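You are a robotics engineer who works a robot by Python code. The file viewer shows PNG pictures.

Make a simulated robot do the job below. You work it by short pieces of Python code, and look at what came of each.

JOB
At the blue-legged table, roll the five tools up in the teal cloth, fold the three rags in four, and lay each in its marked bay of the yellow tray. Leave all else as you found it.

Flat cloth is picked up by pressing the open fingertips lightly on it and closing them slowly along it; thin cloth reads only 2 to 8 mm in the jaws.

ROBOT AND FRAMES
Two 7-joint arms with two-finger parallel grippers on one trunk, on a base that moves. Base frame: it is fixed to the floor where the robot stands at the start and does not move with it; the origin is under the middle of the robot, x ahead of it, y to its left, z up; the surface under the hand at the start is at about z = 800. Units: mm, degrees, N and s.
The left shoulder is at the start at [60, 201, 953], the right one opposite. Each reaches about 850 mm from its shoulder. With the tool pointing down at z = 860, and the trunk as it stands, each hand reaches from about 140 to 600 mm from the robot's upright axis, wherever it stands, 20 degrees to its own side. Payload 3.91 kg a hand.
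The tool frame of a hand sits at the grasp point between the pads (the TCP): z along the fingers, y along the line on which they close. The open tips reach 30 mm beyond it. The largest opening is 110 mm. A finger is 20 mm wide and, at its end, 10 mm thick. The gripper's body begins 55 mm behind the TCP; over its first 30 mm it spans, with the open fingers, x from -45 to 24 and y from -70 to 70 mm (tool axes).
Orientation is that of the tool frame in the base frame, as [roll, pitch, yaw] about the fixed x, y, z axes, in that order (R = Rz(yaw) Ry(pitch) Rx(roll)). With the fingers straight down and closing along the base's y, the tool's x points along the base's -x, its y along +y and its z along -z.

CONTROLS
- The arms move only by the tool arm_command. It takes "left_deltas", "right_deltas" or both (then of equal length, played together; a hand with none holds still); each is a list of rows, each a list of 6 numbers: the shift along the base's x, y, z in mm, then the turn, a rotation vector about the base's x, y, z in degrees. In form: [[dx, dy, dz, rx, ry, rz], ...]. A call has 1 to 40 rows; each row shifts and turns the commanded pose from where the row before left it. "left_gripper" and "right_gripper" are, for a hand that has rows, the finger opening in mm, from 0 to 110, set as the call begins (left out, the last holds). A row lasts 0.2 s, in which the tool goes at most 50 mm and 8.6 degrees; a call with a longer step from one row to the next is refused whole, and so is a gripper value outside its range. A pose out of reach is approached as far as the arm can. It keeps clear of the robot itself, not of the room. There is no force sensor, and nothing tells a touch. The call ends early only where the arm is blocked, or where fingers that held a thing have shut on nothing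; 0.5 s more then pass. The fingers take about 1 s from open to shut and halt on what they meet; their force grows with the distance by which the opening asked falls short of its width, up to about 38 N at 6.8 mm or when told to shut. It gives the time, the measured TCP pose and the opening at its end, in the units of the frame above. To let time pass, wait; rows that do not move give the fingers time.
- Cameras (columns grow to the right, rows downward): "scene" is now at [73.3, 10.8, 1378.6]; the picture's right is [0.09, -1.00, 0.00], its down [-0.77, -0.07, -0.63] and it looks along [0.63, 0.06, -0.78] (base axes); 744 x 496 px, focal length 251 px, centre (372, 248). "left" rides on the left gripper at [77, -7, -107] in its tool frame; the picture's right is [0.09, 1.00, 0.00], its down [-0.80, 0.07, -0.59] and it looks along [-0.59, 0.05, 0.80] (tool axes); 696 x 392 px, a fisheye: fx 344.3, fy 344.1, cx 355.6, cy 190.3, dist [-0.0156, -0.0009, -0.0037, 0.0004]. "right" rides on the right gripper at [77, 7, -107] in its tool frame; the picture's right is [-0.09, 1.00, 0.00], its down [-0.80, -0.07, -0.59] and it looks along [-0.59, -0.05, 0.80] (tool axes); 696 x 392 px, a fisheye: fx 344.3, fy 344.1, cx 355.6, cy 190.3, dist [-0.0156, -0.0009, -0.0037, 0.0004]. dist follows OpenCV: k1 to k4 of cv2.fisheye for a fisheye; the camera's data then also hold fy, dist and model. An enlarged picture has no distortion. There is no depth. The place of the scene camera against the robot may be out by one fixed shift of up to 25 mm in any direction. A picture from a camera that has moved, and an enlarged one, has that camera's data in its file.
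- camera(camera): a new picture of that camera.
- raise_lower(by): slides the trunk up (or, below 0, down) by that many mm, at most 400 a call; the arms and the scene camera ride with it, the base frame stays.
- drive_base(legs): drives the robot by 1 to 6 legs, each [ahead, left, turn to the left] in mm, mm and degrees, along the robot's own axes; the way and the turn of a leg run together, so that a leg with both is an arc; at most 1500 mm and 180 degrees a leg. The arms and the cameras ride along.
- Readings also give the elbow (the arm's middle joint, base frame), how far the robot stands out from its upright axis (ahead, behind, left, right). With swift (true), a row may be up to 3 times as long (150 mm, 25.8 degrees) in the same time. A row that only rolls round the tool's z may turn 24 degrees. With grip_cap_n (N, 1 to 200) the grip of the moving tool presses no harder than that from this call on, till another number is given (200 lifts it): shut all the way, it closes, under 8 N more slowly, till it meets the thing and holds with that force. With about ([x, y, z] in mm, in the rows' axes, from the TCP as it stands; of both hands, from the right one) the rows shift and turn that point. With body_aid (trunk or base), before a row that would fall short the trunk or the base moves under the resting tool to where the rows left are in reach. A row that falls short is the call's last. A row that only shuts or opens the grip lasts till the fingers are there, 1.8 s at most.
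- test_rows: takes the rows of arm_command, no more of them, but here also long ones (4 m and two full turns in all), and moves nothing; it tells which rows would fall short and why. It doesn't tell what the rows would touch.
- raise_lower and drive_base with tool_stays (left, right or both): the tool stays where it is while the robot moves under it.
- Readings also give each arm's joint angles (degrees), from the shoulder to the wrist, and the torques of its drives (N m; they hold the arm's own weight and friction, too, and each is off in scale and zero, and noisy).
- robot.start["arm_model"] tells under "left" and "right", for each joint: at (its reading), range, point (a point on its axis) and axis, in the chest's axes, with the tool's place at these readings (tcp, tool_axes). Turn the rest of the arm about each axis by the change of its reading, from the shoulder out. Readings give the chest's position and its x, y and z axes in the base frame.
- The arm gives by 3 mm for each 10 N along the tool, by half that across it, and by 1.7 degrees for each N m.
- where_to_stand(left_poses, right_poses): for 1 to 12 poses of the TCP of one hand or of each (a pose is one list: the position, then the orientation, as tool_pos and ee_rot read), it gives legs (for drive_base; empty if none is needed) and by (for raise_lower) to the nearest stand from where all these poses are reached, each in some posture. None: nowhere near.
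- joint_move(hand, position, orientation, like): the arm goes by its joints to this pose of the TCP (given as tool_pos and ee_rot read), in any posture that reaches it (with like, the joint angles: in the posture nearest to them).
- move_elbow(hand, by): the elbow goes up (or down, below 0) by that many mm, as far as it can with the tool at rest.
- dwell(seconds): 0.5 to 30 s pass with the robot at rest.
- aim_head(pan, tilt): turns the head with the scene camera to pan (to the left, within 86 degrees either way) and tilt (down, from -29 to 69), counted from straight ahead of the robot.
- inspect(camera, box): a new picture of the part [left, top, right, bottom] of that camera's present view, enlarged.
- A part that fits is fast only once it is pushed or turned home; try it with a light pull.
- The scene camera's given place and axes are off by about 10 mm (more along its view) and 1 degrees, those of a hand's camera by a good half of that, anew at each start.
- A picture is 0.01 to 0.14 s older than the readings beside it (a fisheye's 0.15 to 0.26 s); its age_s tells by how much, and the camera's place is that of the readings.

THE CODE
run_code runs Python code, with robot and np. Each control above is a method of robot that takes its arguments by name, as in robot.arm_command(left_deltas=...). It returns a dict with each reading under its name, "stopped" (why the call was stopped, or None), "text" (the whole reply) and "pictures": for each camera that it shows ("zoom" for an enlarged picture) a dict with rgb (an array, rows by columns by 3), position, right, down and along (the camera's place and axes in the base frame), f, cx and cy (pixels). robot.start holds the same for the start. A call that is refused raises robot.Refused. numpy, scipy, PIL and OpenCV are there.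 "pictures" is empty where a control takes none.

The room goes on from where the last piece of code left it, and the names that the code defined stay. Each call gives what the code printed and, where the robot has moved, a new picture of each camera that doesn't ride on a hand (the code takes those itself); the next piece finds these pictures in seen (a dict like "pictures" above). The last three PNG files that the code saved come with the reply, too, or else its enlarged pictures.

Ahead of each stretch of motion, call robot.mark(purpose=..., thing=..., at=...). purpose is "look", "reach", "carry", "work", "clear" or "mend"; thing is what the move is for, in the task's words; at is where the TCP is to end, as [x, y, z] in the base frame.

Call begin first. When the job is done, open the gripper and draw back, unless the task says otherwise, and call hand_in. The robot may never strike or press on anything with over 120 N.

Request:
begin()

```text
The code runs in /workdir/runs/start0.
clock: 0.0
left_tool_pos: [462.1, 446.6, 1013.5]
left_ee_rot: [180.0, 0.0, -180.0]
left_grip_width: 109.9
left_joint angles: [13.5, 19.4, -8.0, 67.8, -16.1, 85.7, -20.7]
left_joint torques: [-3.66, -12.87, 1.68, -6.54, 0.08, 0.06, -0.16]
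left_elbow: [169.0, 335.0, 1243.0]
right_tool_pos: [373.3, 53.5, 1001.5]
right_ee_rot: [-179.9, -0.1, -180.0]
right_grip_width: 109.9
right_joint angles: [-59.0, 31.6, -18.6, 86.0, -5.3, 77.5, 43.6]
right_joint torques: [-3.83, -6.64, -0.06, -7.73, 0.03, 0.02, -0.2]
right_elbow: [151.0, -158.0, 1275.0]
trunk travel left (down, up): [-397.0, 193.0]
robot x, y, heading: [0.2, -2.7, -0.0]
stands out: [510.0, 290.0, 520.0, 300.0]
chest position: [1.5, 1.1, 952.4]
chest axes: [[1.0, 0.0, -0.0016], [0.0, 1.0, -0.0011], [0.0016, 0.0011, 1.0]]
head pan, tilt: [5.2, 50.9]
at 0 s; pictures: scene
```

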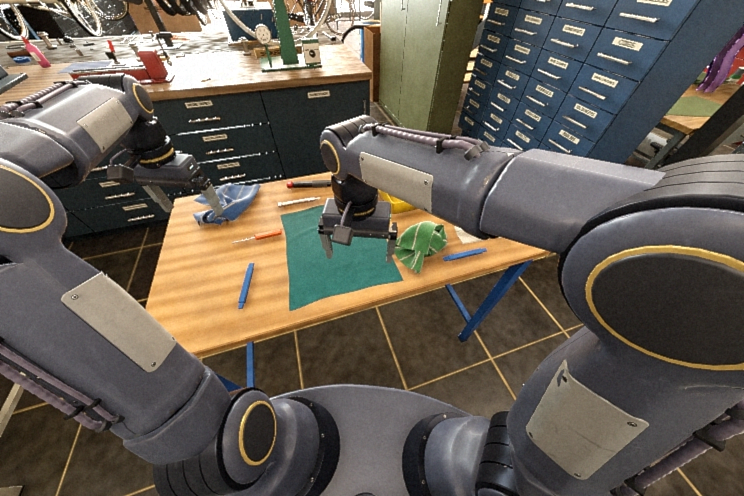

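```python
from PIL import Image
import cv2, json
def save(p, name): Image.fromarray(p['rgb']).save(name)
print({k:v for k,v in robot.start.items() if k not in('pictures','text')})
L=robot.camera(camera='left'); R=robot.camera(camera='right')
save(L['pictures']['left'],'l.png'); save(R['pictures']['right'],'r.png')
z=robot.inspect(camera='scene',box=[130,140,570,380]); save(z['pictures']['zoom'],'z.png')
print(z['text'])
for k,v in z['pictures']['zoom'].items():
    print(k, v if k!='rgb' else v.shape)
for k,v in L['pictures']['left'].items():
    print(k, v if k!='rgb' else v.shape)
```

```text
{'stopped': None, 'clock': 0.0, 'left_tool_pos': [462.1, 446.6, 1013.5], 'left_ee_rot': [180.0, 0.0, -180.0], 'left_grip_width': 109.9, 'left_joint angles': [13.5, 19.4, -8.0, 67.8, -16.1, 85.7, -20.7], 'left_joint torques': [-3.66, -12.87, 1.68, -6.54, 0.08, 0.06, -0.16], 'left_elbow': [169.0, 335.0, 1243.0], 'right_tool_pos': [373.3, 53.5, 1001.5], 'right_ee_rot': [-179.9, -0.1, -180.0], 'right_grip_width': 109.9, 'right_joint angles': [-59.0, 31.6, -18.6, 86.0, -5.3, 77.5, 43.6], 'right_joint torques': [-3.83, -6.64, -0.06, -7.73, 0.03, 0.02, -0.2], 'right_elbow': [151.0, -158.0, 1275.0], 'trunk travel left (down, up)': [-397.0, 193.0], 'robot x, y, heading': [0.2, -2.7, -0.0], 'stands out': [510.0, 290.0, 520.0, 300.0], 'chest position': [1.5, 1.1, 952.4], 'chest axes': [[1.0, 0.0, -0.0016], [0.0, 1.0, -0.0011], [0.0016, 0.0011, 1.0]], 'head pan, tilt': [5.2, 50.9], 'arm_model': {'left': {'at': [13.52, 19.4, -7.96, 67.83, -16.12, 85.69, -20.66], 'range': [[-129.0, 129.0], [-84.0, 118.0], [-147.0, 147.0], [2.0, 152.0], [-164.0, 164.0], [-115.0, 115.0], [-172.0, 172.0]], 'point': [[58.7, 145.3, -150.7], [58.5, 200.3, 0.5], [91.1, 240.4, 87.8], [167.2, 334.0, 291.4], [260.3, 369.1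, 284.2], [458.3, 443.9, 268.9], [458.5, 444.0, 198.9]], 'axis': [[-0.0015, 0.3418, 0.9398], [-0.2332, 0.9137, -0.3327], [-0.3216, -0.3954, -0.8604], [-0.358, 0.892, -0.2761], [-0.9331, -0.3523, 0.0721], [-0.3531, 0.9356, 0.001], [-0.0026, -0.002, 1.0]], 'slides': [False, False, False, False, False, False, False], 'tcp': [458.8, 444.3, 63.9], 'tool_axes': [[-1.0, -0.0003, -0.0026], [-0.0003, 1.0, 0.002], [0.0026, 0.002, -1.0]]}, 'right': {'at': [-59.01, 31.58, -18.64, 85.95, -5.27, 77.46, 43.58], 'range': [[-129.0, 129.0], [-84.0, 118.0], [-147.0, 147.0], [2.0, 152.0], [-164.0, 164.0], [-115.0, 115.0], [-172.0, 172.0]], 'point': [[58.7, -147.1, -151.0], [58.5, -202.5, 0.1], [85.6, -189.5, 96.9], [149.1, -159.1, 322.8], [219.7, -91.8, 301.3], [369.8, 51.0, 255.6], [369.9, 51.1, 185.6]], 'axis': [[0.0015, 0.344, -0.939], [-0.8575, 0.4835, 0.1757], [0.2681, 0.1285, 0.9548], [-0.6722, 0.7349, 0.0899], [0.7074, 0.6733, -0.2153], [-0.6894, 0.7244, 0.0001], [0.0013, 0.0014, -1.0]], 'slides': [False, False, False, False, False, False, False], 'tcp': [370.0, 51.3, 50.6], 'tool_axes': [[-1.0, -0.0001, -0.0013], [-0.0001, 1.0, 0.0014], [0.0013, 0.0014, -1.0]]}}}
1.69 times; it has an f, cx and cy of its own
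position [  73.3   10.8 1378.6]
right [ 0.0909 -0.9959  0.001 ]
down [-0.7738 -0.0712 -0.6294]
along [ 0.6269  0.0564 -0.7771]
f 424.8
cx 409.2
cy 227.7
age_s 0.043
rgb (496, 744, 3)
position [ 384.7  439.4 1120.8]
right [-0.0862  0.9963 -0.    ]
down [0.8018 0.0694 0.5936]
along [ 0.5914  0.0512 -0.8048]
f 344.3
cx 355.6
cy 190.3
fy 344.1
dist [-0.0156 -0.0009 -0.0037  0.0004]
model fisheye
age_s 0.2
rgb (392, 696, 3)
at 0 s; pictures: l.png, r.png, z.png
```

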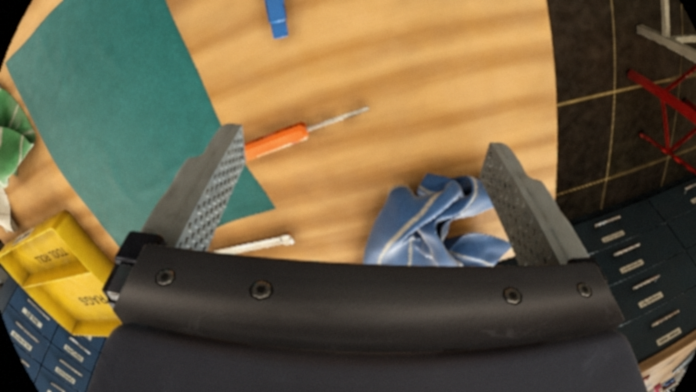

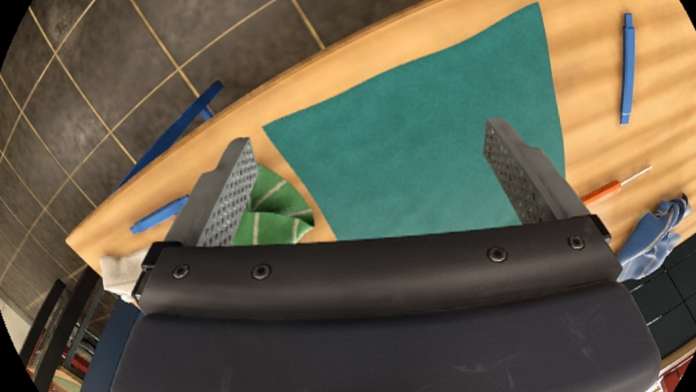

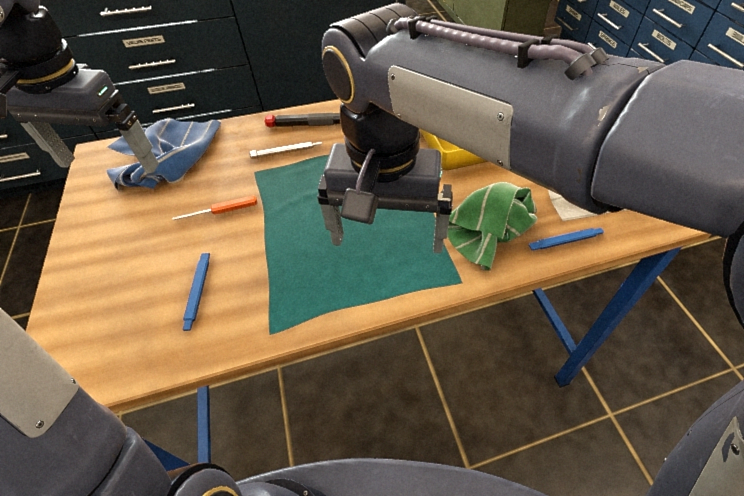

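```python
def zoom(cam,box,name):
    z=robot.inspect(camera=cam,box=box)['pictures']['zoom']; save(z,name); return z
z1=zoom('scene',[170,160,330,266],'z1.png')
z2=zoom('scene',[370,180,530,286],'z2.png')
z3=zoom('left',[0,190,200,350],'z3.png')
```

```text
at 0 s; pictures: z1.png, z2.png, z3.png
```

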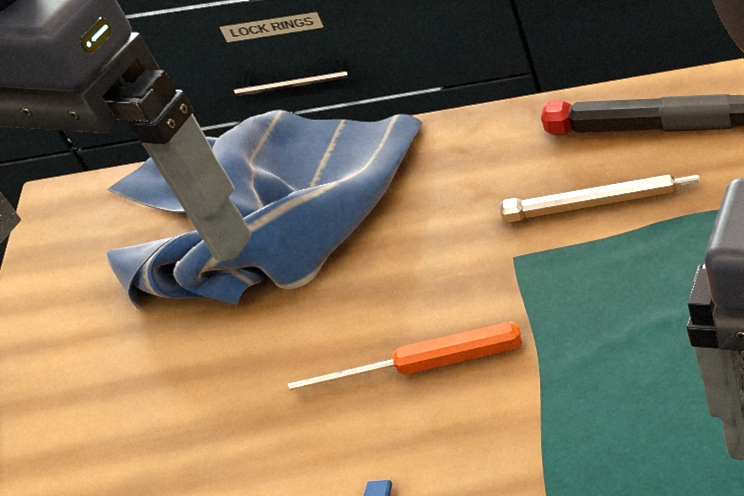

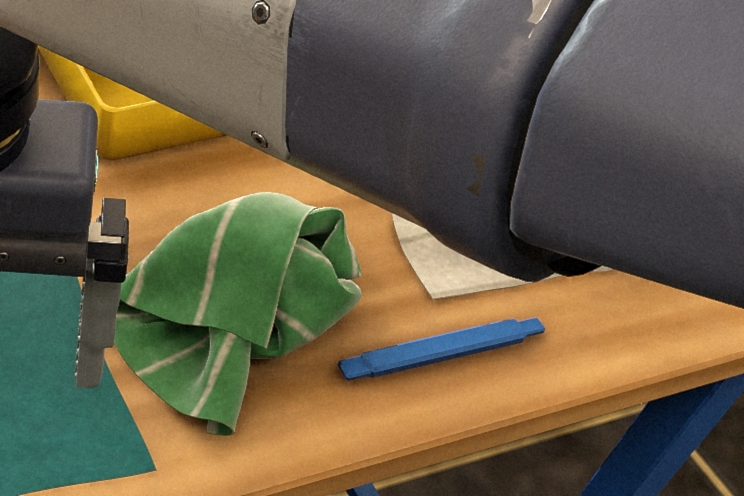

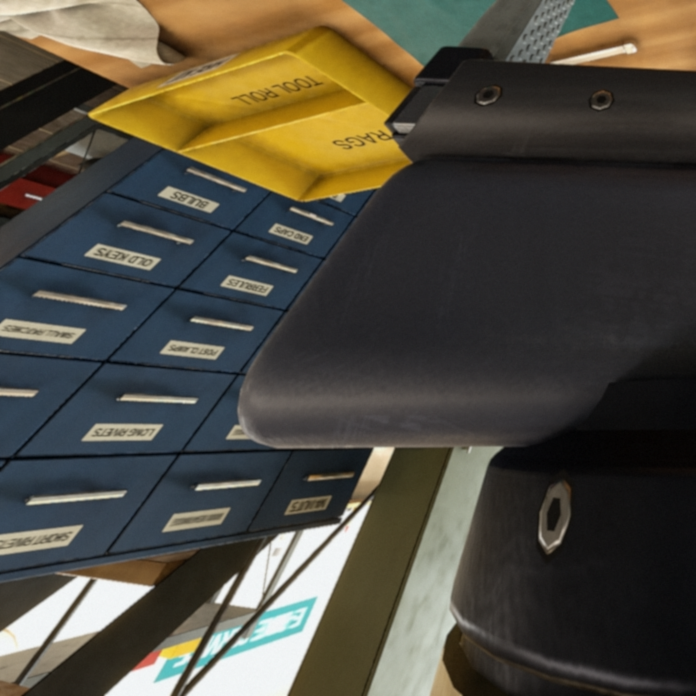

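```python
def ray(p,u,v):
    x=(u-p['cx'])/p['f']; y=(v-p['cy'])/p.get('fy',p['f'])
    if p.get('model')=='fisheye':
        k=p['dist']; rd=np.hypot(x,y); th=rd
        for _ in range(10):
            th=rd/(1+k[0]*th**2+k[1]*th**4+k[2]*th**6+k[3]*th**8)
        s=np.sin(th)/max(rd,1e-9); d=np.array([x*s,y*s,np.cos(th)])
    else: d=np.array([x,y,1.])
    d=d[0]*np.array(p['right'])+d[1]*np.array(p['down'])+d[2]*np.array(p['along'])
    return np.array(p['position'],float), d/np.linalg.norm(d)
def hit(p,u,v,z):
    o,d=ray(p,u,v); return o+d*(z-o[2])/d[2]
def proj(p,P):
    P=np.asarray(P,float); q=P-np.array(p['position'])
    x=q@np.array(p['right']); y=q@np.array(p['down']); z=q@np.array(p['along'])
    if p.get('model')=='fisheye':
        r=np.hypot(x,y); th=np.arctan2(r,z); k=p['dist']
        td=th*(1+k[0]*th**2+k[1]*th**4+k[2]*th**6+k[3]*th**8); s=td/np.maximum(r,1e-9)
        return np.stack([p['cx']+p['f']*x*s,p['cy']+p['fy']*y*s],-1)
    zz=np.where(z>1,z,1e-3)
    return np.stack([p['cx']+p['f']*x/zz,p['cy']+p['f']*y/zz],-1)
def tri(*obs):
    A=np.zeros((3,3));b=np.zeros(3);rs=[]
    for p,u,v in obs:
        o,d=ray(p,u,v); M=np.eye(3)-np.outer(d,d); A+=M;b+=M@o;rs.append((o,M))
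    X=np.linalg.solve(A,b); return X.round(1),[round(float(np.linalg.norm(M@(X-o))),1) for o,M in rs]
pl=L['pictures']['left']; pr=R['pictures']['right']; pz=z['pictures']['zoom']
print('near left corner',tri((pr,538,2),(pz,270,334)))
print('near right',tri((pr,263,127),(pz,462,283),(pl,7,63)))
print('far left',tri((pl,274,207),(pz,255,172)))
print('sd tip',tri((pl,368,108),(pz,172,218),(pr,652,167)))
print('sd tip',tri((pl,368,108),(pr,652,167)))
print('lever end',tri((pl,280,37),(pz,206,254),(pr,625,124)))
print('lever end',tri((pl,280,37),(pr,625,124)))
for n,(u,v) in dict(TL=(76,145),NL=(25,340),N1=(120,405),NR=(712,235),F1=(330,100)).items(): print(n,hit(pz,u,v,800).round())
```

```text
near left corner (array([320.8, 232.9, 800.5]), [3.6, 3.6])
near right (array([433.6, -42.4, 806.2]), [2.6, 2.7, 3.9])
far left (array([648.9, 363.8, 804.9]), [1.1, 1.1])
sd tip (array([514.4, 464. , 808.1]), [1.4, 4.5, 3.4])
sd tip (array([515.1, 463. , 804.6]), [0.2, 0.2])
lever end (array([447.6, 376.7, 806.8]), [1.1, 3.5, 2.8])
lever end (array([448.2, 375.1, 804.4]), [0.2, 0.2])
TL [697. 762. 800.]
NL [282. 586. 800.]
N1 [208. 403. 800.]
NR [ 572. -470.  800.]
F1 [902. 270. 800.]
at 0 s; pictures: none, as the robot has not moved
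```

```python
TZ=800.
def ortho(p,xr,yr,s=1.0,z=TZ,ang=0.,grid=50,name=None,lab=100):
    # picture up = +a (ahead), left = +b ; (a,b) frame turned by ang about base origin
    H=int((xr[1]-xr[0])*s); W=int((yr[1]-yr[0])*s)
    a=xr[1]-(np.arange(H)+.5)/s; b=yr[1]-(np.arange(W)+.5)/s
    A,B=np.meshgrid(a,b,indexing='ij'); c,sn=np.cos(np.radians(ang)),np.sin(np.radians(ang))
    P=np.stack([c*A-sn*B,sn*A+c*B,np.full_like(A,z)],-1)
    uv=proj(p,P).astype(np.float32)
    im=cv2.remap(np.ascontiguousarray(p['rgb']),uv[...,0],uv[...,1],cv2.INTER_CUBIC)
    if grid:
        ov=im.copy()
        for g in np.arange(np.ceil(xr[0]/grid)*grid,xr[1],grid):
            r=int((xr[1]-g)*s); cv2.line(ov,(0,r),(W,r),(255,255,255),1)
        for g in np.arange(np.ceil(yr[0]/grid)*grid,yr[1],grid):
            r=int((yr[1]-g)*s); cv2.line(ov,(r,0),(r,H),(255,255,255),1)
        im=cv2.addWeighted(im,.75,ov,.25,0)
        for g in np.arange(np.ceil(xr[0]/lab)*lab,xr[1],lab):
            cv2.putText(im,str(int(g)),(2,int((xr[1]-g)*s)+4),0,.45,(255,255,0),1)
        for g in np.arange(np.ceil(yr[0]/lab)*lab,yr[1],lab):
            cv2.putText(im,str(int(g)),(int((yr[1]-g)*s)-14,12),0,.45,(255,255,0),1)
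    if name: Image.fromarray(im).save(name)
    return im
ortho(pz,(250,1050),(-750,550),.9,ang=22.6,name='o1.png')
ortho(pl,(250,1050),(-750,550),.9,ang=22.6,name='o2.png')
ortho(pr,(250,1050),(-750,550),.9,ang=22.6,name='o3.png');
```

```text
at 0 s; pictures: o1.png, o2.png, o3.png
```

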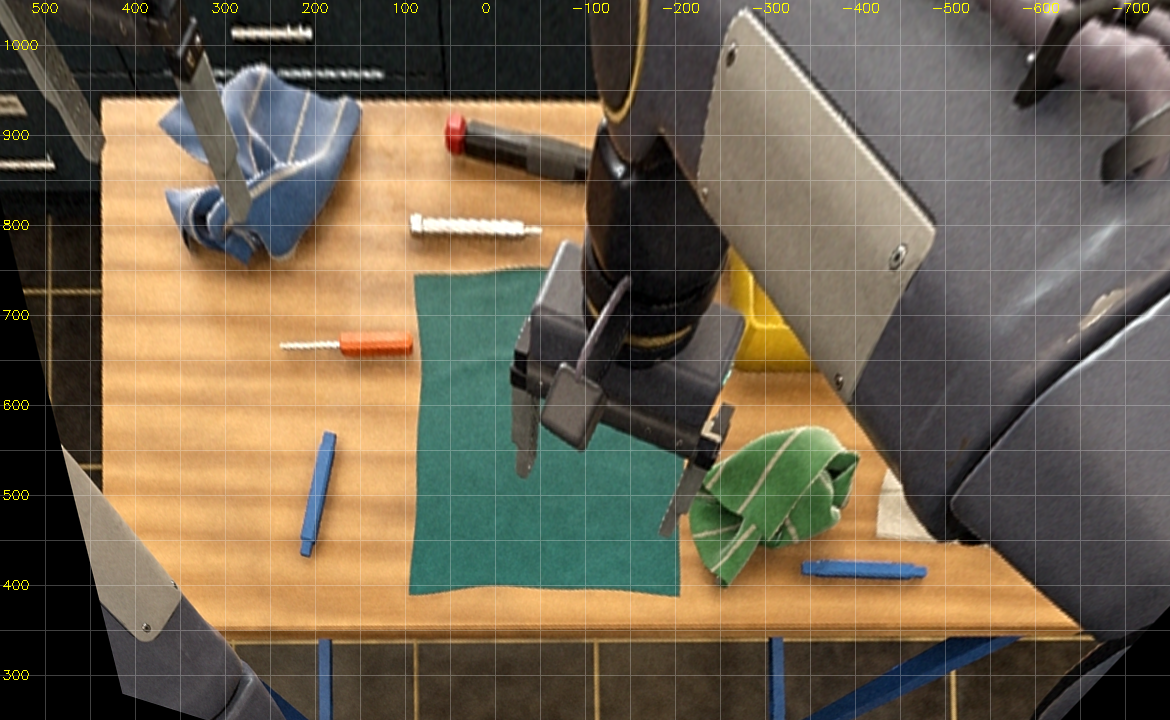

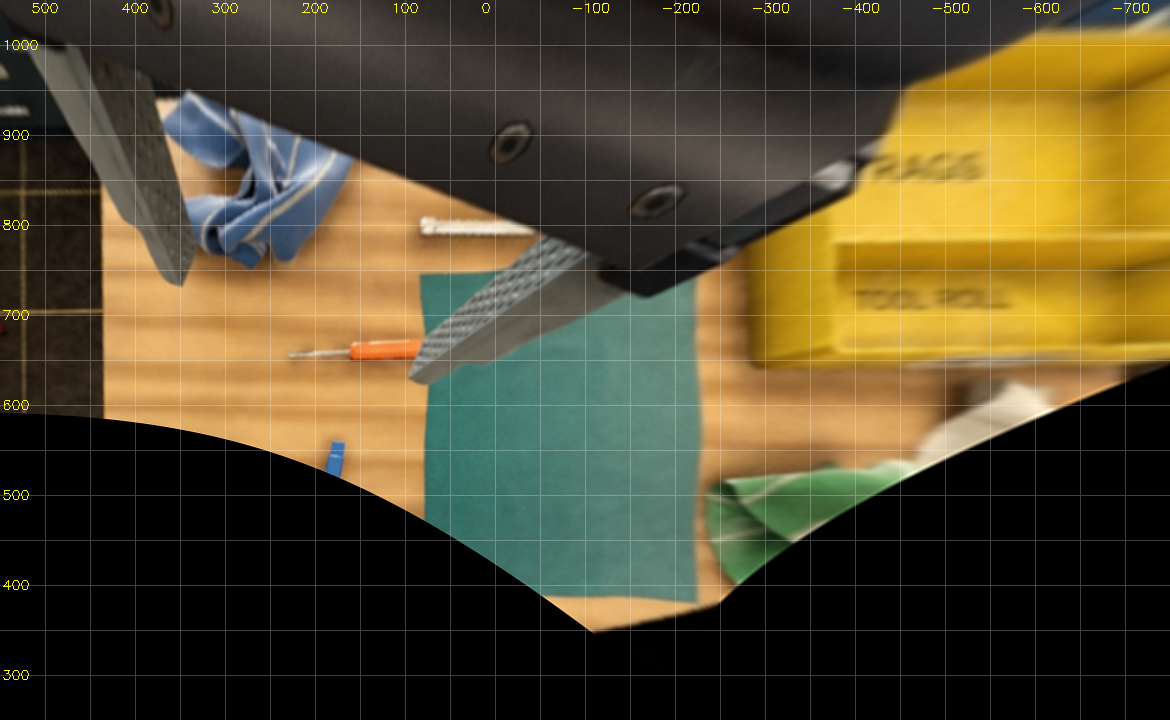

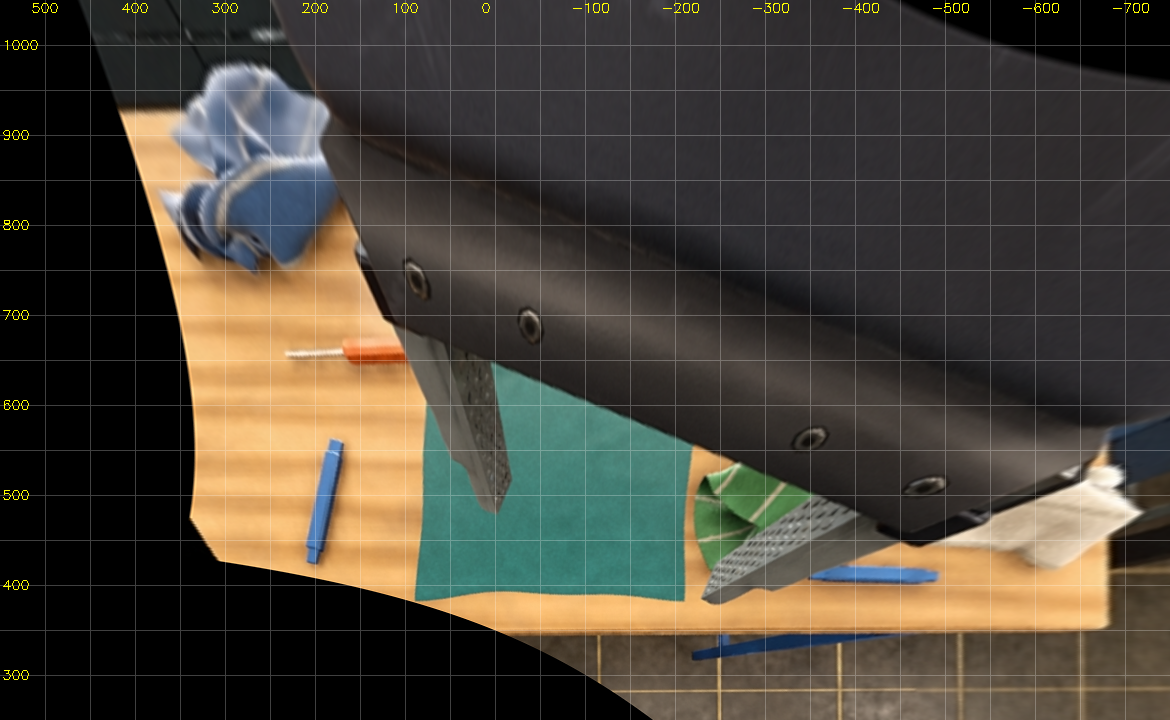

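```python
ANG=22.6
Rz=lambda d: np.array([[np.cos(np.radians(d)),-np.sin(np.radians(d)),0],[np.sin(np.radians(d)),np.cos(np.radians(d)),0],[0,0,1.]])
RT=Rz(ANG)
toT=lambda P: np.asarray(P,float)@RT
toB=lambda P: np.asarray(P,float)@RT.T
ps=robot.start['pictures']['scene']
print(toT(hit(ps,462,340,0)), toT(hit(pz,560,384,0)), toT(tri((pz,560,384),(pr,219,84))[0]),tri((pz,560,384),(pr,219,84)))
zoom('scene',[150,250,600,496],'z1.png')
zoom('left',[0,170,130,290],'z2.png')
ortho(ps,(-200,1100),(-900,700),.6,z=0,ang=22.6,name='o1.png');
```

```text
[ 3.75288330e+02 -6.28541420e+02 -2.27373675e-13] [ 3.74590258e+02 -6.23063892e+02 -2.27373675e-13] [ 375.80058436 -622.84666716   24.5       ] (array([ 586.3, -430.6,   24.5]), [11.1, 11.1])
at 0 s; pictures: z1.png, z2.png, o1.png
```

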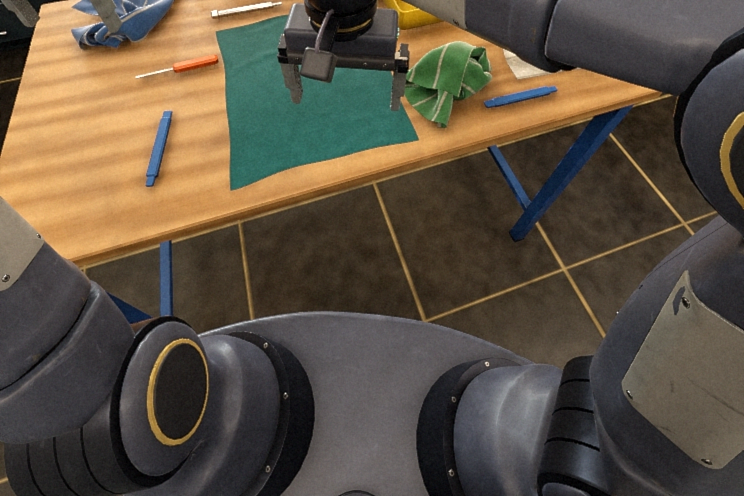

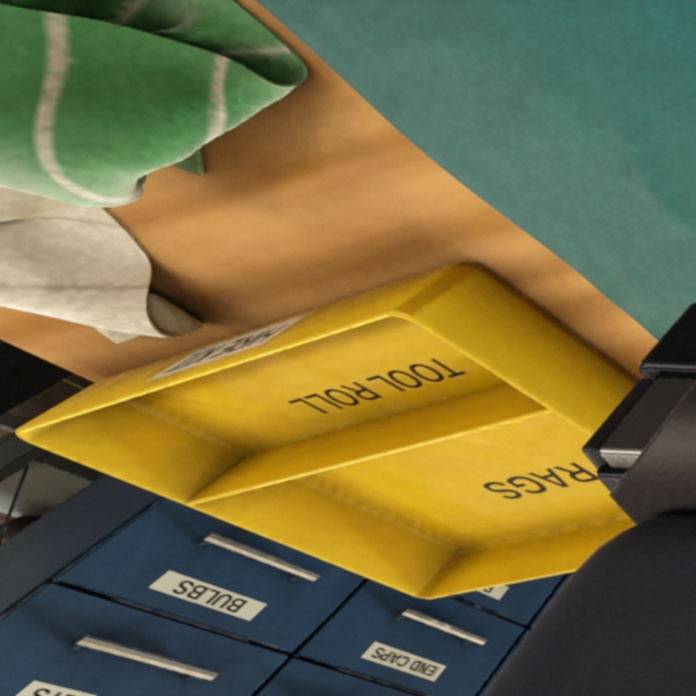

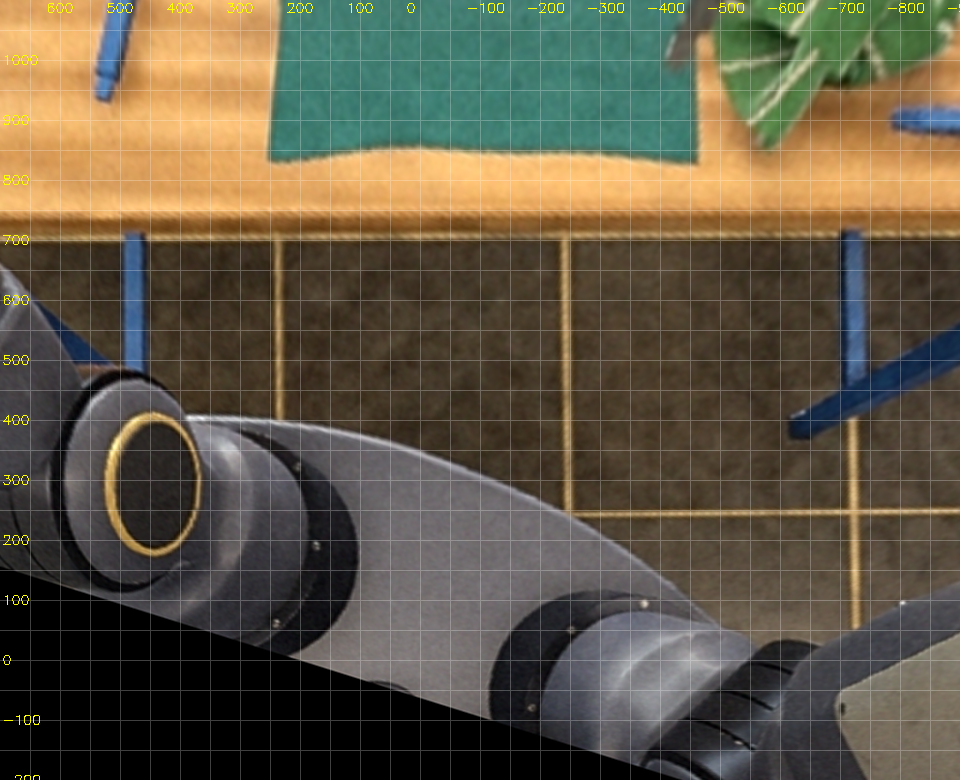

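```python
from scipy.spatial.transform import Rotation as Rot
ST={}
def upd(r):
    for k,v in r.items():
        if k not in('pictures','text'): ST[k]=v
    if r.get('stopped'): print('STOPPED:',r['stopped'])
    return r
upd(robot.start)
def drive_to(a,b,head=ANG,**kw):
    x,y,h=ST['robot x, y, heading']; tgt=toB([a,b,0])[:2]
    dh=head-h; d=tgt-np.array([x,y]); 
    loc=(Rz(-(h+dh/2))@np.array([d[0],d[1],0]))[:2]
    if abs(dh)>.01: loc*= np.radians(dh/2)/np.sin(np.radians(dh/2))
    r=upd(robot.drive_base(legs=[[float(loc[0]),float(loc[1]),float(dh)]],**kw))
    x,y,h=ST['robot x, y, heading']; print('base T',toT([x,y,0]).round(1)[:2],h)
    return r
robot.mark(purpose='reach',thing='tools on the table',at=toB([412,-410,960]).round().tolist())
r=drive_to(70,-100)
print(r['text'])
```

```text
base T [ 75.1 -98.5] 22.7
clock: 1.6
left_tool_pos: [358.7, 528.5, 1013.7]
left_ee_rot: [-179.9, 0.0, -157.5]
left_grip_width: 109.9
left_joint angles: [13.6, 19.4, -8.0, 67.8, -16.0, 85.7, -20.7]
left_joint torques: [-4.37, -12.26, 1.61, -7.07, 0.08, 0.11, -0.05]
left_elbow: [131.0, 314.0, 1243.0]
right_tool_pos: [426.9, 131.3, 1002.2]
right_ee_rot: [-179.9, -0.1, -157.5]
right_grip_width: 109.9
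right_joint angles: [-59.1, 31.6, -18.6, 85.9, -5.3, 77.6, 43.6]
right_joint torques: [-2.87, -6.53, -0.05, -7.93, 0.04, -0.02, -0.22]
right_elbow: [302.9, -149.0, 1275.0]
trunk travel left (down, up): [-397.0, 193.0]
robot x, y, heading: [107.2, -62.1, 22.7]
stands out: [510.0, 290.0, 520.0, 300.0]
chest position: [104.1, -59.3, 952.4]
chest axes: [[0.9239, 0.3826, -0.0013], [-0.3826, 0.9239, -0.0014], [0.0007, 0.0018, 1.0]]
head pan, tilt: [5.2, 50.9]
at 2 s; pictures: scene
```

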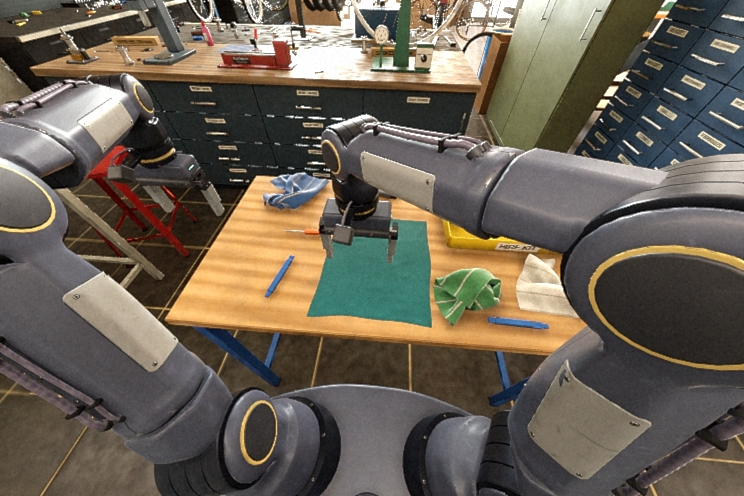

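```python
from scipy.spatial.transform import Slerp
R0=np.diag([-1.,1,-1])
def ori(yaw=0,pa=0,pb=0):
    """table-frame orientation: yaw about vertical, then lean: fingers point toward +a by pa, toward +b by pb (deg)"""
    lean=Rot.from_rotvec(np.radians([pb,-pa,0])).as_matrix()
    return lean@Rz(yaw)@R0
def pose(h):
    return toT(ST[h+'_tool_pos']), RT.T@Rot.from_euler('xyz',ST[h+'_ee_rot'],degrees=True).as_matrix()
CMD={}
def start_pose(h):
    p,Rm=pose(h)
    if h in CMD: return CMD[h]
    return p,Rm
def dense(p0,R0_,wps,blend):
    # wps: list of (pos, R or None, speed mm/s) ; returns dense samples pos, rot, time-weights
    P=[np.array(p0,float)];Rs=[R0_];V=[]
    for w in wps:
        P.append(np.array(w[0],float)); Rs.append(Rs[-1] if len(w)<2 or w[1] is None else w[1]); V.append(w[2] if len(w)>2 else 220.)
    n=len(V); S=np.linspace(0,n,n*200+1); i=np.minimum(S.astype(int),n-1); f=S-i
    P=np.array(P); X=P[i]*(1-f[:,None])+P[i+1]*f[:,None]
    Ln=np.linalg.norm(np.diff(P,axis=0),axis=1)
    for k in range(1,n):
        b=blend[k-1] if isinstance(blend,(list,tuple)) else blend
        if b<=0 or Ln[k-1]<1e-3 or Ln[k]<1e-3: continue
        f0=min(.5,b/Ln[k-1]); f1=min(.5,b/Ln[k])
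        A=P[k]+(P[k-1]-P[k])*f0; C=P[k]+(P[k+1]-P[k])*f1
        m=(S>=k-f0)&(S<=k+f1); s=S[m]; t=np.where(s<k,.5*(s-(k-f0))/f0,.5+.5*(s-k)/f1)[:,None]
        X[m]=(1-t)**2*A+2*t*(1-t)*P[k]+t**2*C
    Q=Slerp(np.arange(n+1),Rot.from_matrix(np.array(Rs)))(S)
    dp=np.linalg.norm(np.diff(X,axis=0),axis=1); dr=np.degrees((Q[1:]*Q[:-1].inv()).magnitude())
    dt=np.maximum(dp/np.array(V)[i[:-1]],dr/40.)+1e-7
    return X,Q,dt
def plan(blend=30,sync=True,**hands):
    D={h:dense(*start_pose(h),w,blend) for h,w in hands.items() if w}
    hs=list(D)
    if len(hs)==2 and sync and len(D[hs[0]][2])==len(D[hs[1]][2]):
        dt=np.maximum(D[hs[0]][2],D[hs[1]][2]); D={h:(D[h][0],D[h][1],dt) for h in hs}
    Ttot=max(D[h][2].sum() for h in hs); N=int(np.ceil(Ttot/.2))+1
    w=np.ones(N); 
    if N>=3: w[0]=w[-1]=.5
    tt=np.r_[0,np.cumsum(w)]/w.sum()
    rows={};ends={}
    for h in hs:
        X,Q,dt=D[h]; T=np.r_[0,np.cumsum(dt)]; T/=T[-1]
        Xs=np.stack([np.interp(tt,T,X[:,k]) for k in range(3)],1); Qs=Slerp(T,Q)(np.clip(tt,0,1))
        d=toB(np.diff(Xs,axis=0)); rv=toB((Qs[1:]*Qs[:-1].inv()).as_rotvec(degrees=True))
        rows[h]=np.c_[d,rv].round(3).tolist(); ends[h]=(Xs,Qs)
    return rows,ends
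def show(h):
    p,Rm=pose(h); print(h,'T',p.round(1),'z',Rm[:,2].round(2),'y',Rm[:,1].round(2),'w',ST[h+'_grip_width'],'q',np.round(ST[h+'_joint angles']).astype(int).tolist())
def test(blend=30,**hands):
    rows,_=plan(blend,**hands); r=robot.test_rows(**{h+'_deltas':v[:40] for h,v in rows.items()}); print(len(list(rows.values())[0]),'rows:',r['text']); return r
def move(left=None,right=None,lg=None,rg=None,blend=30,sync=True,**kw):
    rows,ends=plan(blend,sync,left=left,right=right); N=len(list(rows.values())[0])
    for s in range(0,N,40):
        a={h+'_deltas':v[s:s+40] for h,v in rows.items()}
        if lg is not None: a['left_gripper']=lg
        if rg is not None: a['right_gripper']=rg
        r=upd(robot.arm_command(**a,**kw)); e=min(N,s+40); bad=False
        for h in rows:
            CMD[h]=(ends[h][0][e],ends[h][1][e].as_matrix()); p,Rm=pose(h)
            err=np.linalg.norm(p-CMD[h][0]); er=np.degrees(Rot.from_matrix(Rm@CMD[h][1].T).magnitude())
            if r['stopped'] or err>8 or er>4: print('!!',h,'err',(p-CMD[h][0]).round(1),round(er,1)); bad=True
        if bad:
            print(r['text'][:600])
            for h in rows: CMD.pop(h,None)
            break
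    for h in rows: show(h)
    r['bad']=bad
    return r
def mark(purpose,thing,atT): robot.mark(purpose=purpose,thing=thing,at=toB(atT).round().tolist())
w=[([412,-415,930],ori(90))]
test(right=w)
mark('reach','tyre lever (tool)',w[-1][0])
r=move(right=w,rg=50)
```

```text
13 rows: every row is in reach
right T [ 411.9 -416.5  929.9] z [-0. -0. -1.] y [-1.  0.  0.] w 50.0 q [-20, 0, -30, 114, -22, 64, -90]
at 5 s; pictures: scene
```

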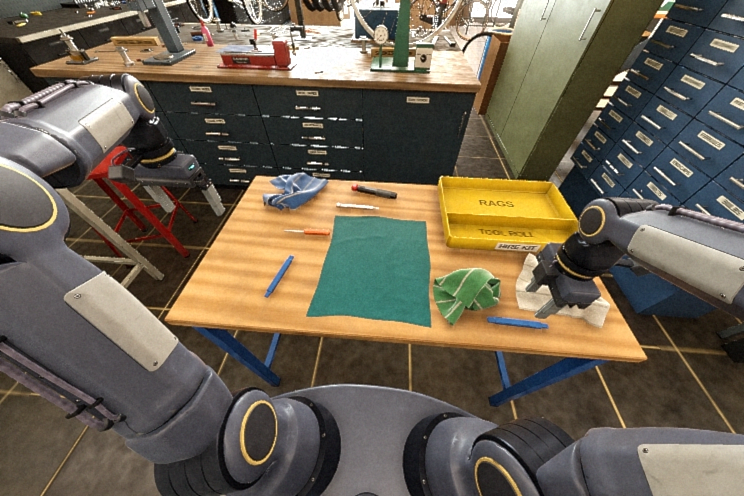

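```python
def look(ar,br,cam='scene',z=TZ,s=None,name='o1.png',raw=None,grid=50,lab=50):
    p=robot.camera(camera=cam)['pictures'][cam]
    if cam=='scene':
        C=np.array([[a,b,zz] for a in ar for b in br for zz in (z,z+30)]); uv=proj(p,toB(C))
        lo=uv.min(0)-2; hi=uv.max(0)+2
        box=[int(max(0,lo[0])),int(max(0,lo[1])),int(min(744,hi[0])),int(min(496,hi[1]))]
        p=robot.inspect(camera=cam,box=box)['pictures']['zoom']
    if raw: save(p,raw)
    s=s or min(1100/(br[1]-br[0]),900/(ar[1]-ar[0]))
    if name: ortho(p,ar,br,s,z=z,ang=ANG,name=name,grid=grid,lab=lab)
    return p
pA=look((620,950),(-200,260),raw='z1.png',name='o1.png')
pB=look((330,950),(-700,450),name='o2.png',lab=100)
```

```text
at 5 s; pictures: z1.png, o1.png, o2.png
```

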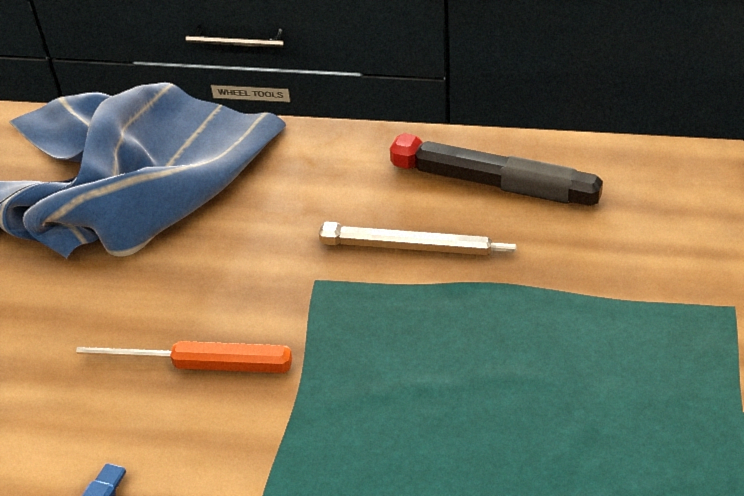

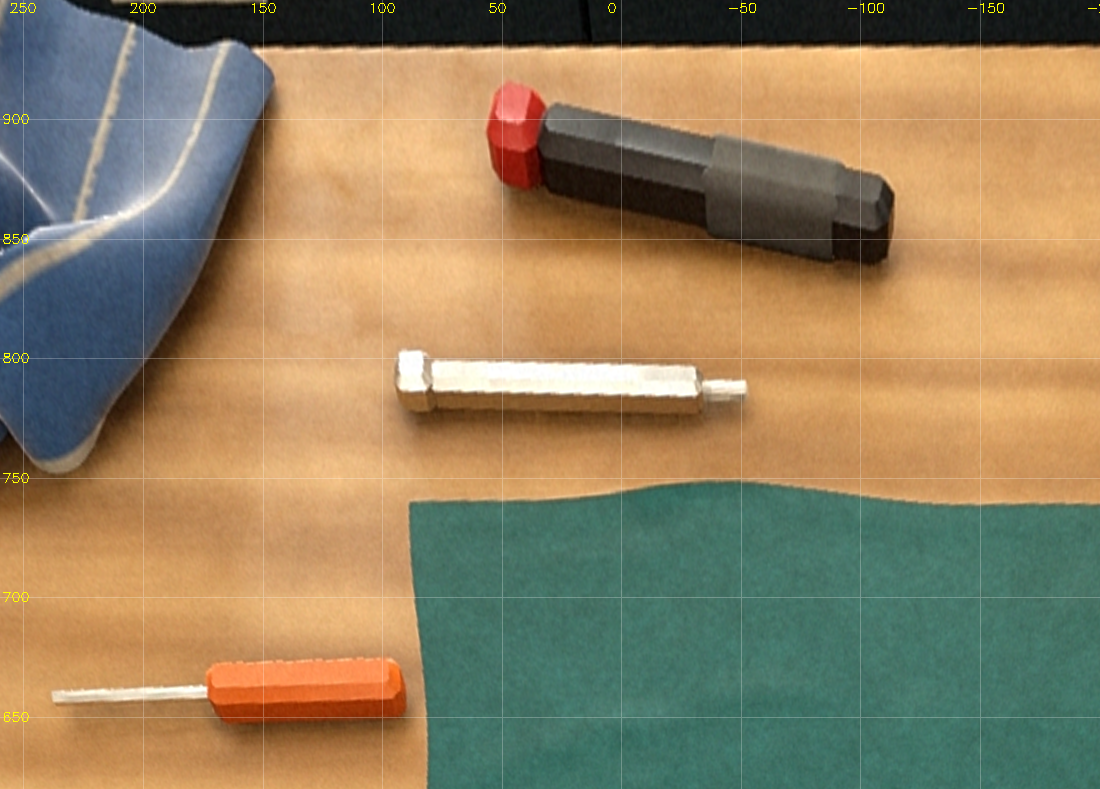

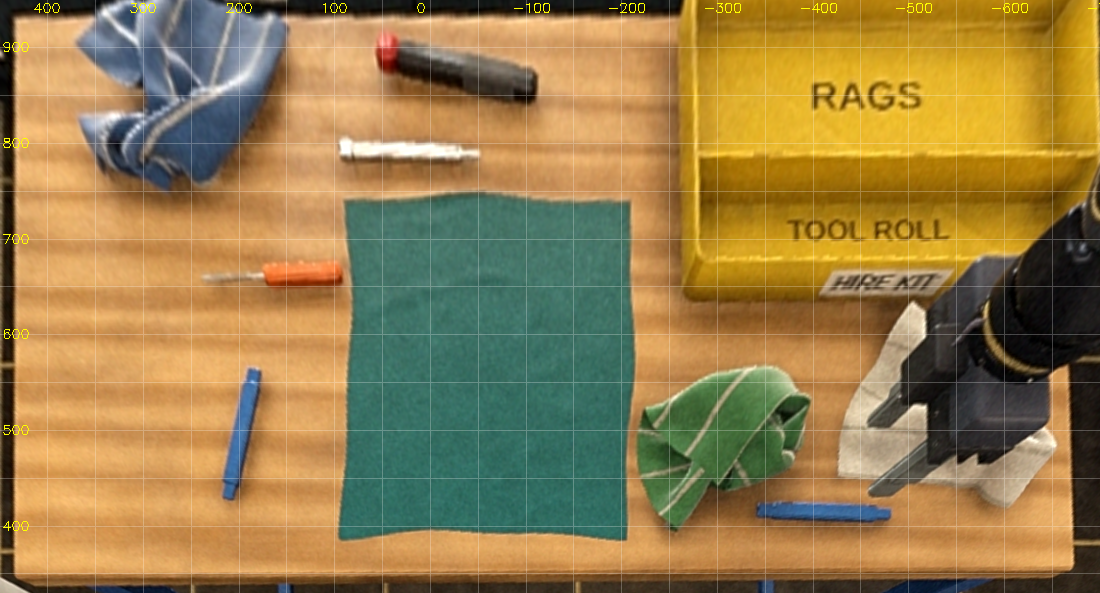

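```python
pT=look((620,950),(-700,-240),raw='z1.png',name=None)
pR=look((330,680),(-600,-150),cam='right',raw='r.png',name='o1.png')
```

```text
at 5 s; pictures: z1.png, r.png, o1.png
```

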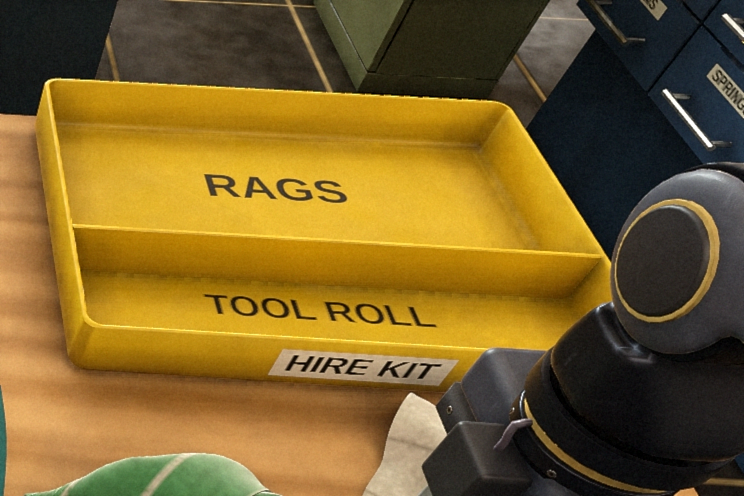

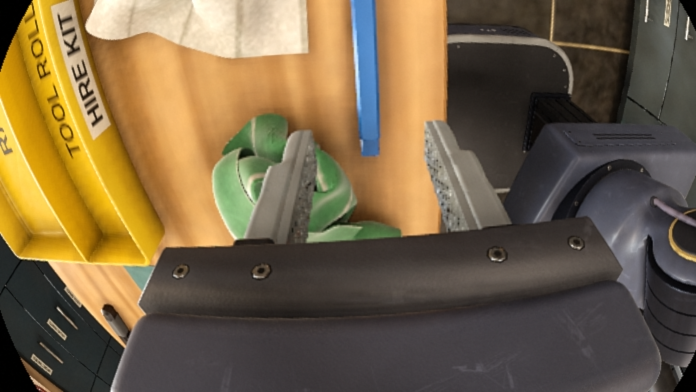

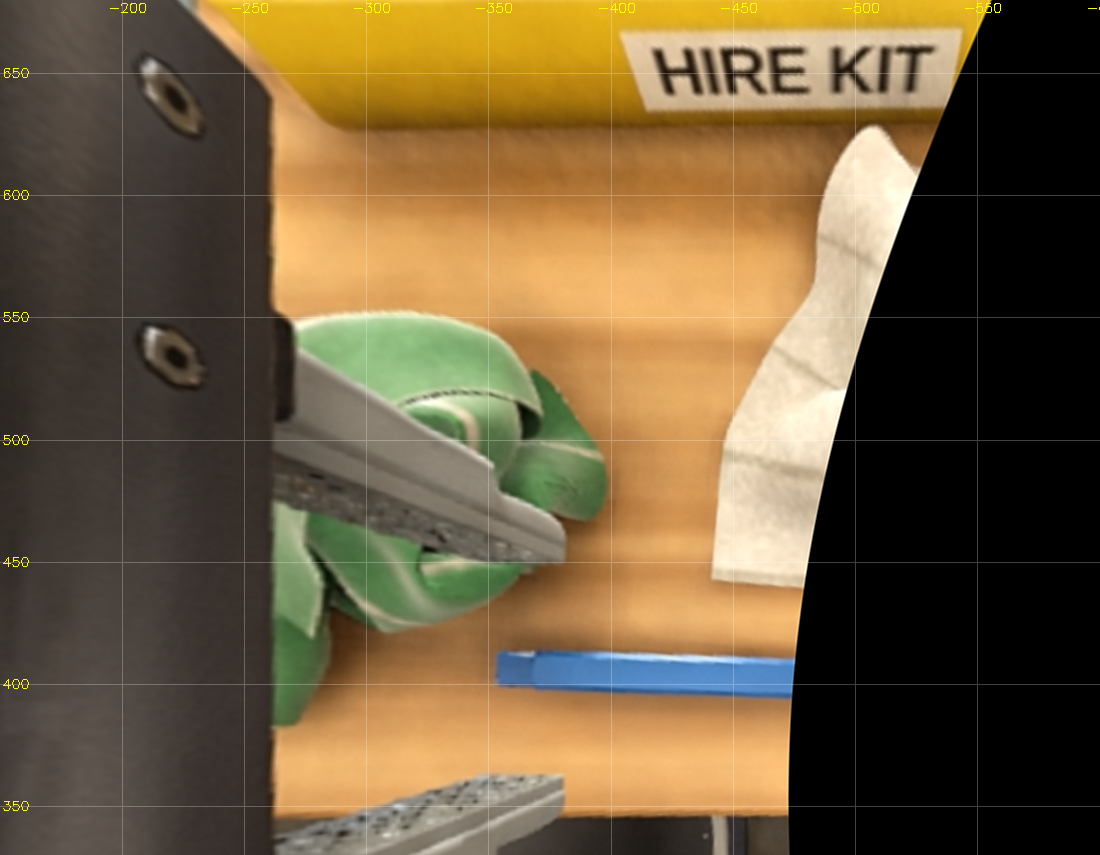

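```python
def tips(h,w=None):
    p=np.array(ST[h+'_tool_pos']); Rm=Rot.from_euler('xyz',ST[h+'_ee_rot'],degrees=True).as_matrix(); w=ST[h+'_grip_width'] if w is None else w
    return np.array([p+Rm@np.array([x,s*(w/2+t),30]) for s in(-1,1) for x,t in((-10,0),(10,0),(10,10),(-10,10))])
def overlay(p,P,name,col=(255,0,0)):
    im=p['rgb'].copy()
    for u,v in proj(p,P): cv2.circle(im,(int(round(u)),int(round(v))),3,col,1)
    Image.fromarray(im).save(name)
zr=robot.inspect(camera='right',box=[260,90,480,200])['pictures']['zoom']; overlay(zr,tips('right'),'z1.png')
zs=robot.inspect(camera='scene',box=[470,255,595,338])['pictures']['zoom']; overlay(zs,tips('right'),'z2.png')
zl=robot.inspect(camera='scene',box=[130,160,255,243])['pictures']['zoom']; overlay(zl,tips('left'),'z3.png')
print(proj(zr,tips('right')).round(), proj(zs,tips('right')).round(),proj(zl,tips('left')).round())
```

```text
[[152. 437.]
 [128. 325.]
 [ 62. 330.]
 [ 90. 442.]
 [465. 414.]
 [466. 297.]
 [535. 292.]
 [529. 409.]] [[375. 231.]
 [433. 235.]
 [423. 211.]
 [366. 206.]
 [421. 362.]
 [482. 367.]
 [493. 395.]
 [431. 390.]] [[553. 300.]
 [529. 335.]
 [554. 337.]
 [578. 301.]
 [283. 282.]
 [253. 317.]
 [228. 316.]
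 [259. 281.]]
at 5 s; pictures: z1.png, z2.png, z3.png
```

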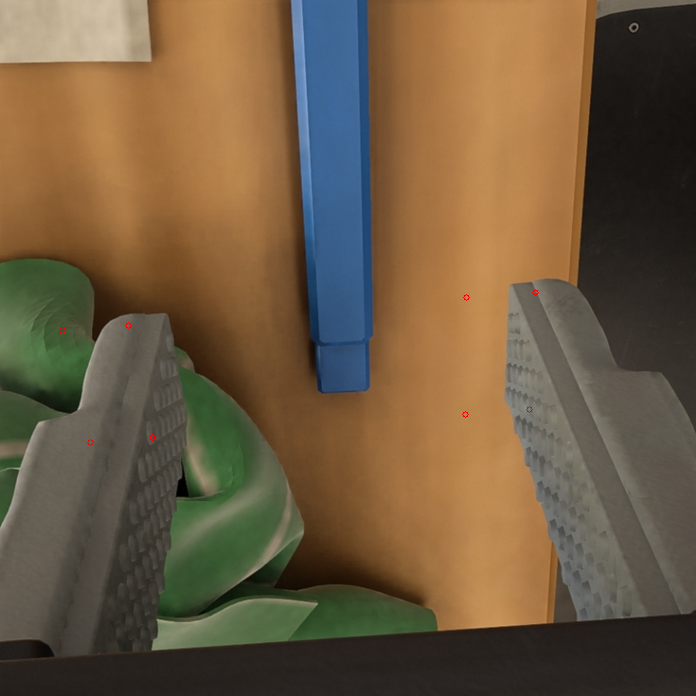

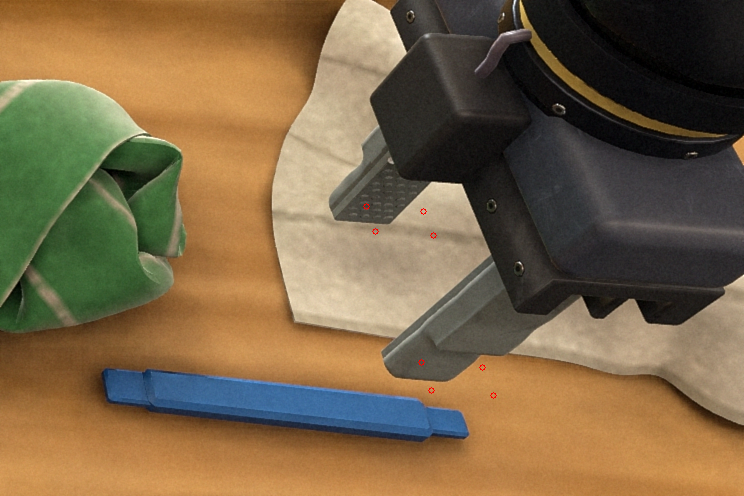

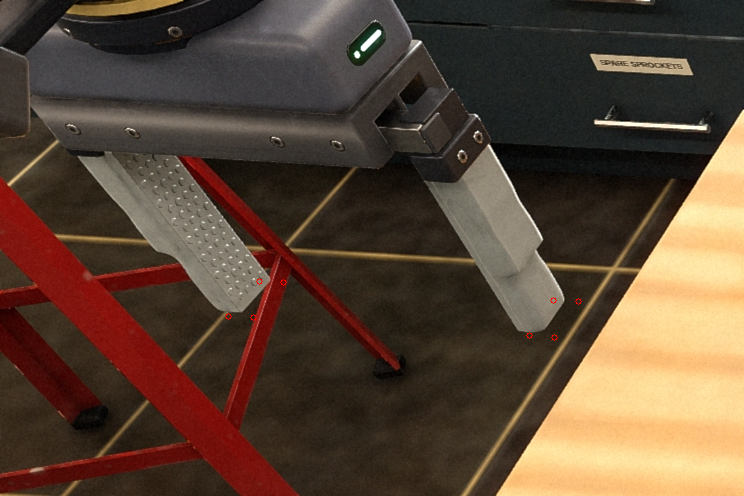

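```python
print(toT(pR['position']),toT(pR['along']), proj(zs,np.array(pR['position'])), ST['right_ee_rot'])
zoom('scene',[480,190,680,323],'z1.png')
pL1=robot.camera(camera='left')['pictures']['left']; save(pL1,'l.png')
print(toT(pL1['position']), proj(zl,np.array(pL1['position'])))
zl2=robot.inspect(camera='left',box=[190,90,560,270])['pictures']['zoom']; overlay(zl2,tips('left'),'z3.png'); print(proj(zl2,tips('left')).round())
```

```text
[ 405.46336276 -493.29791349 1036.1       ] [ 0.05271062  0.59059523 -0.8053    ] [989.15023797 113.39981563] [179.9, -0.1, -67.5]
[ 457.92007031  341.55109311 1120.9       ] [ 20.83590791 135.85943664]
[[109. 318.]
 [100. 253.]
 [ 62. 250.]
 [ 74. 315.]
 [486. 345.]
 [506. 285.]
 [541. 288.]
 [519. 348.]]
at 5 s; pictures: z1.png, l.png, z3.png
```

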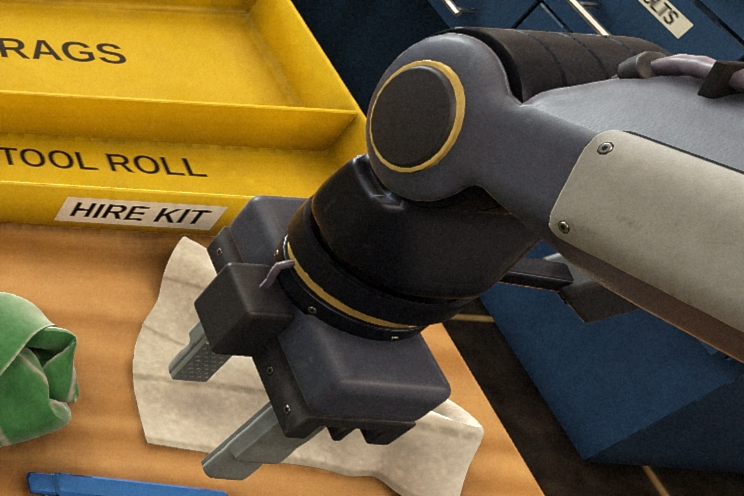

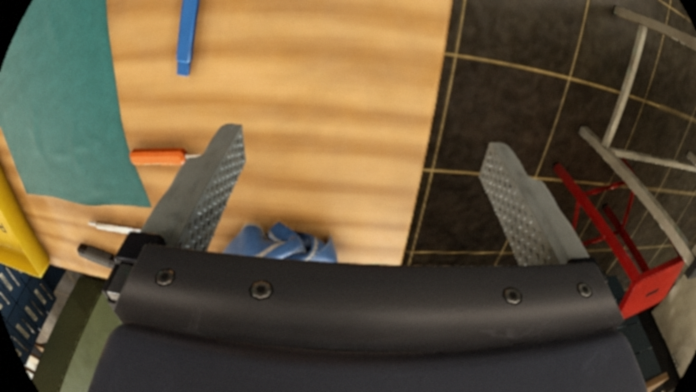

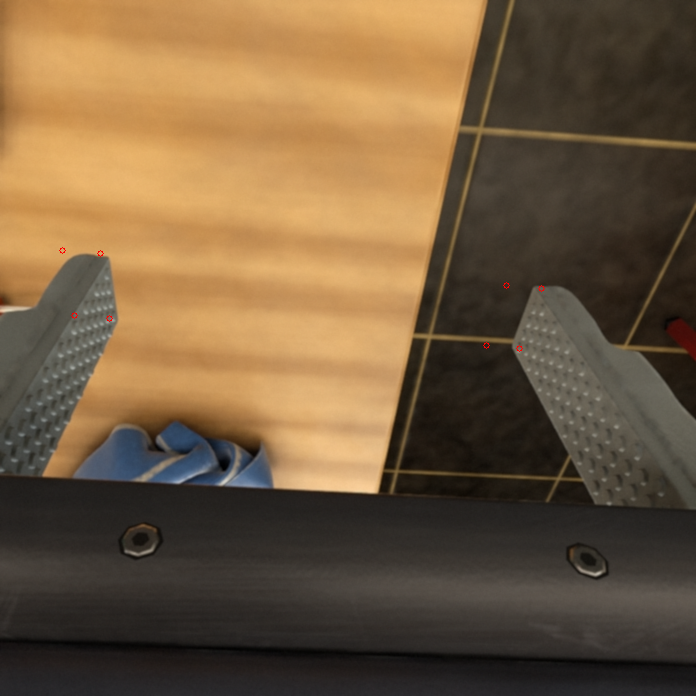

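```python
zl3=zoom('left',[10,30,230,250],'z1.png')
zs2=zoom('scene',[250,185,445,335],'z2.png')
zr2=zoom('right',[20,0,320,290],'z3.png')
```

```text
at 5 s; pictures: z1.png, z2.png, z3.png
```

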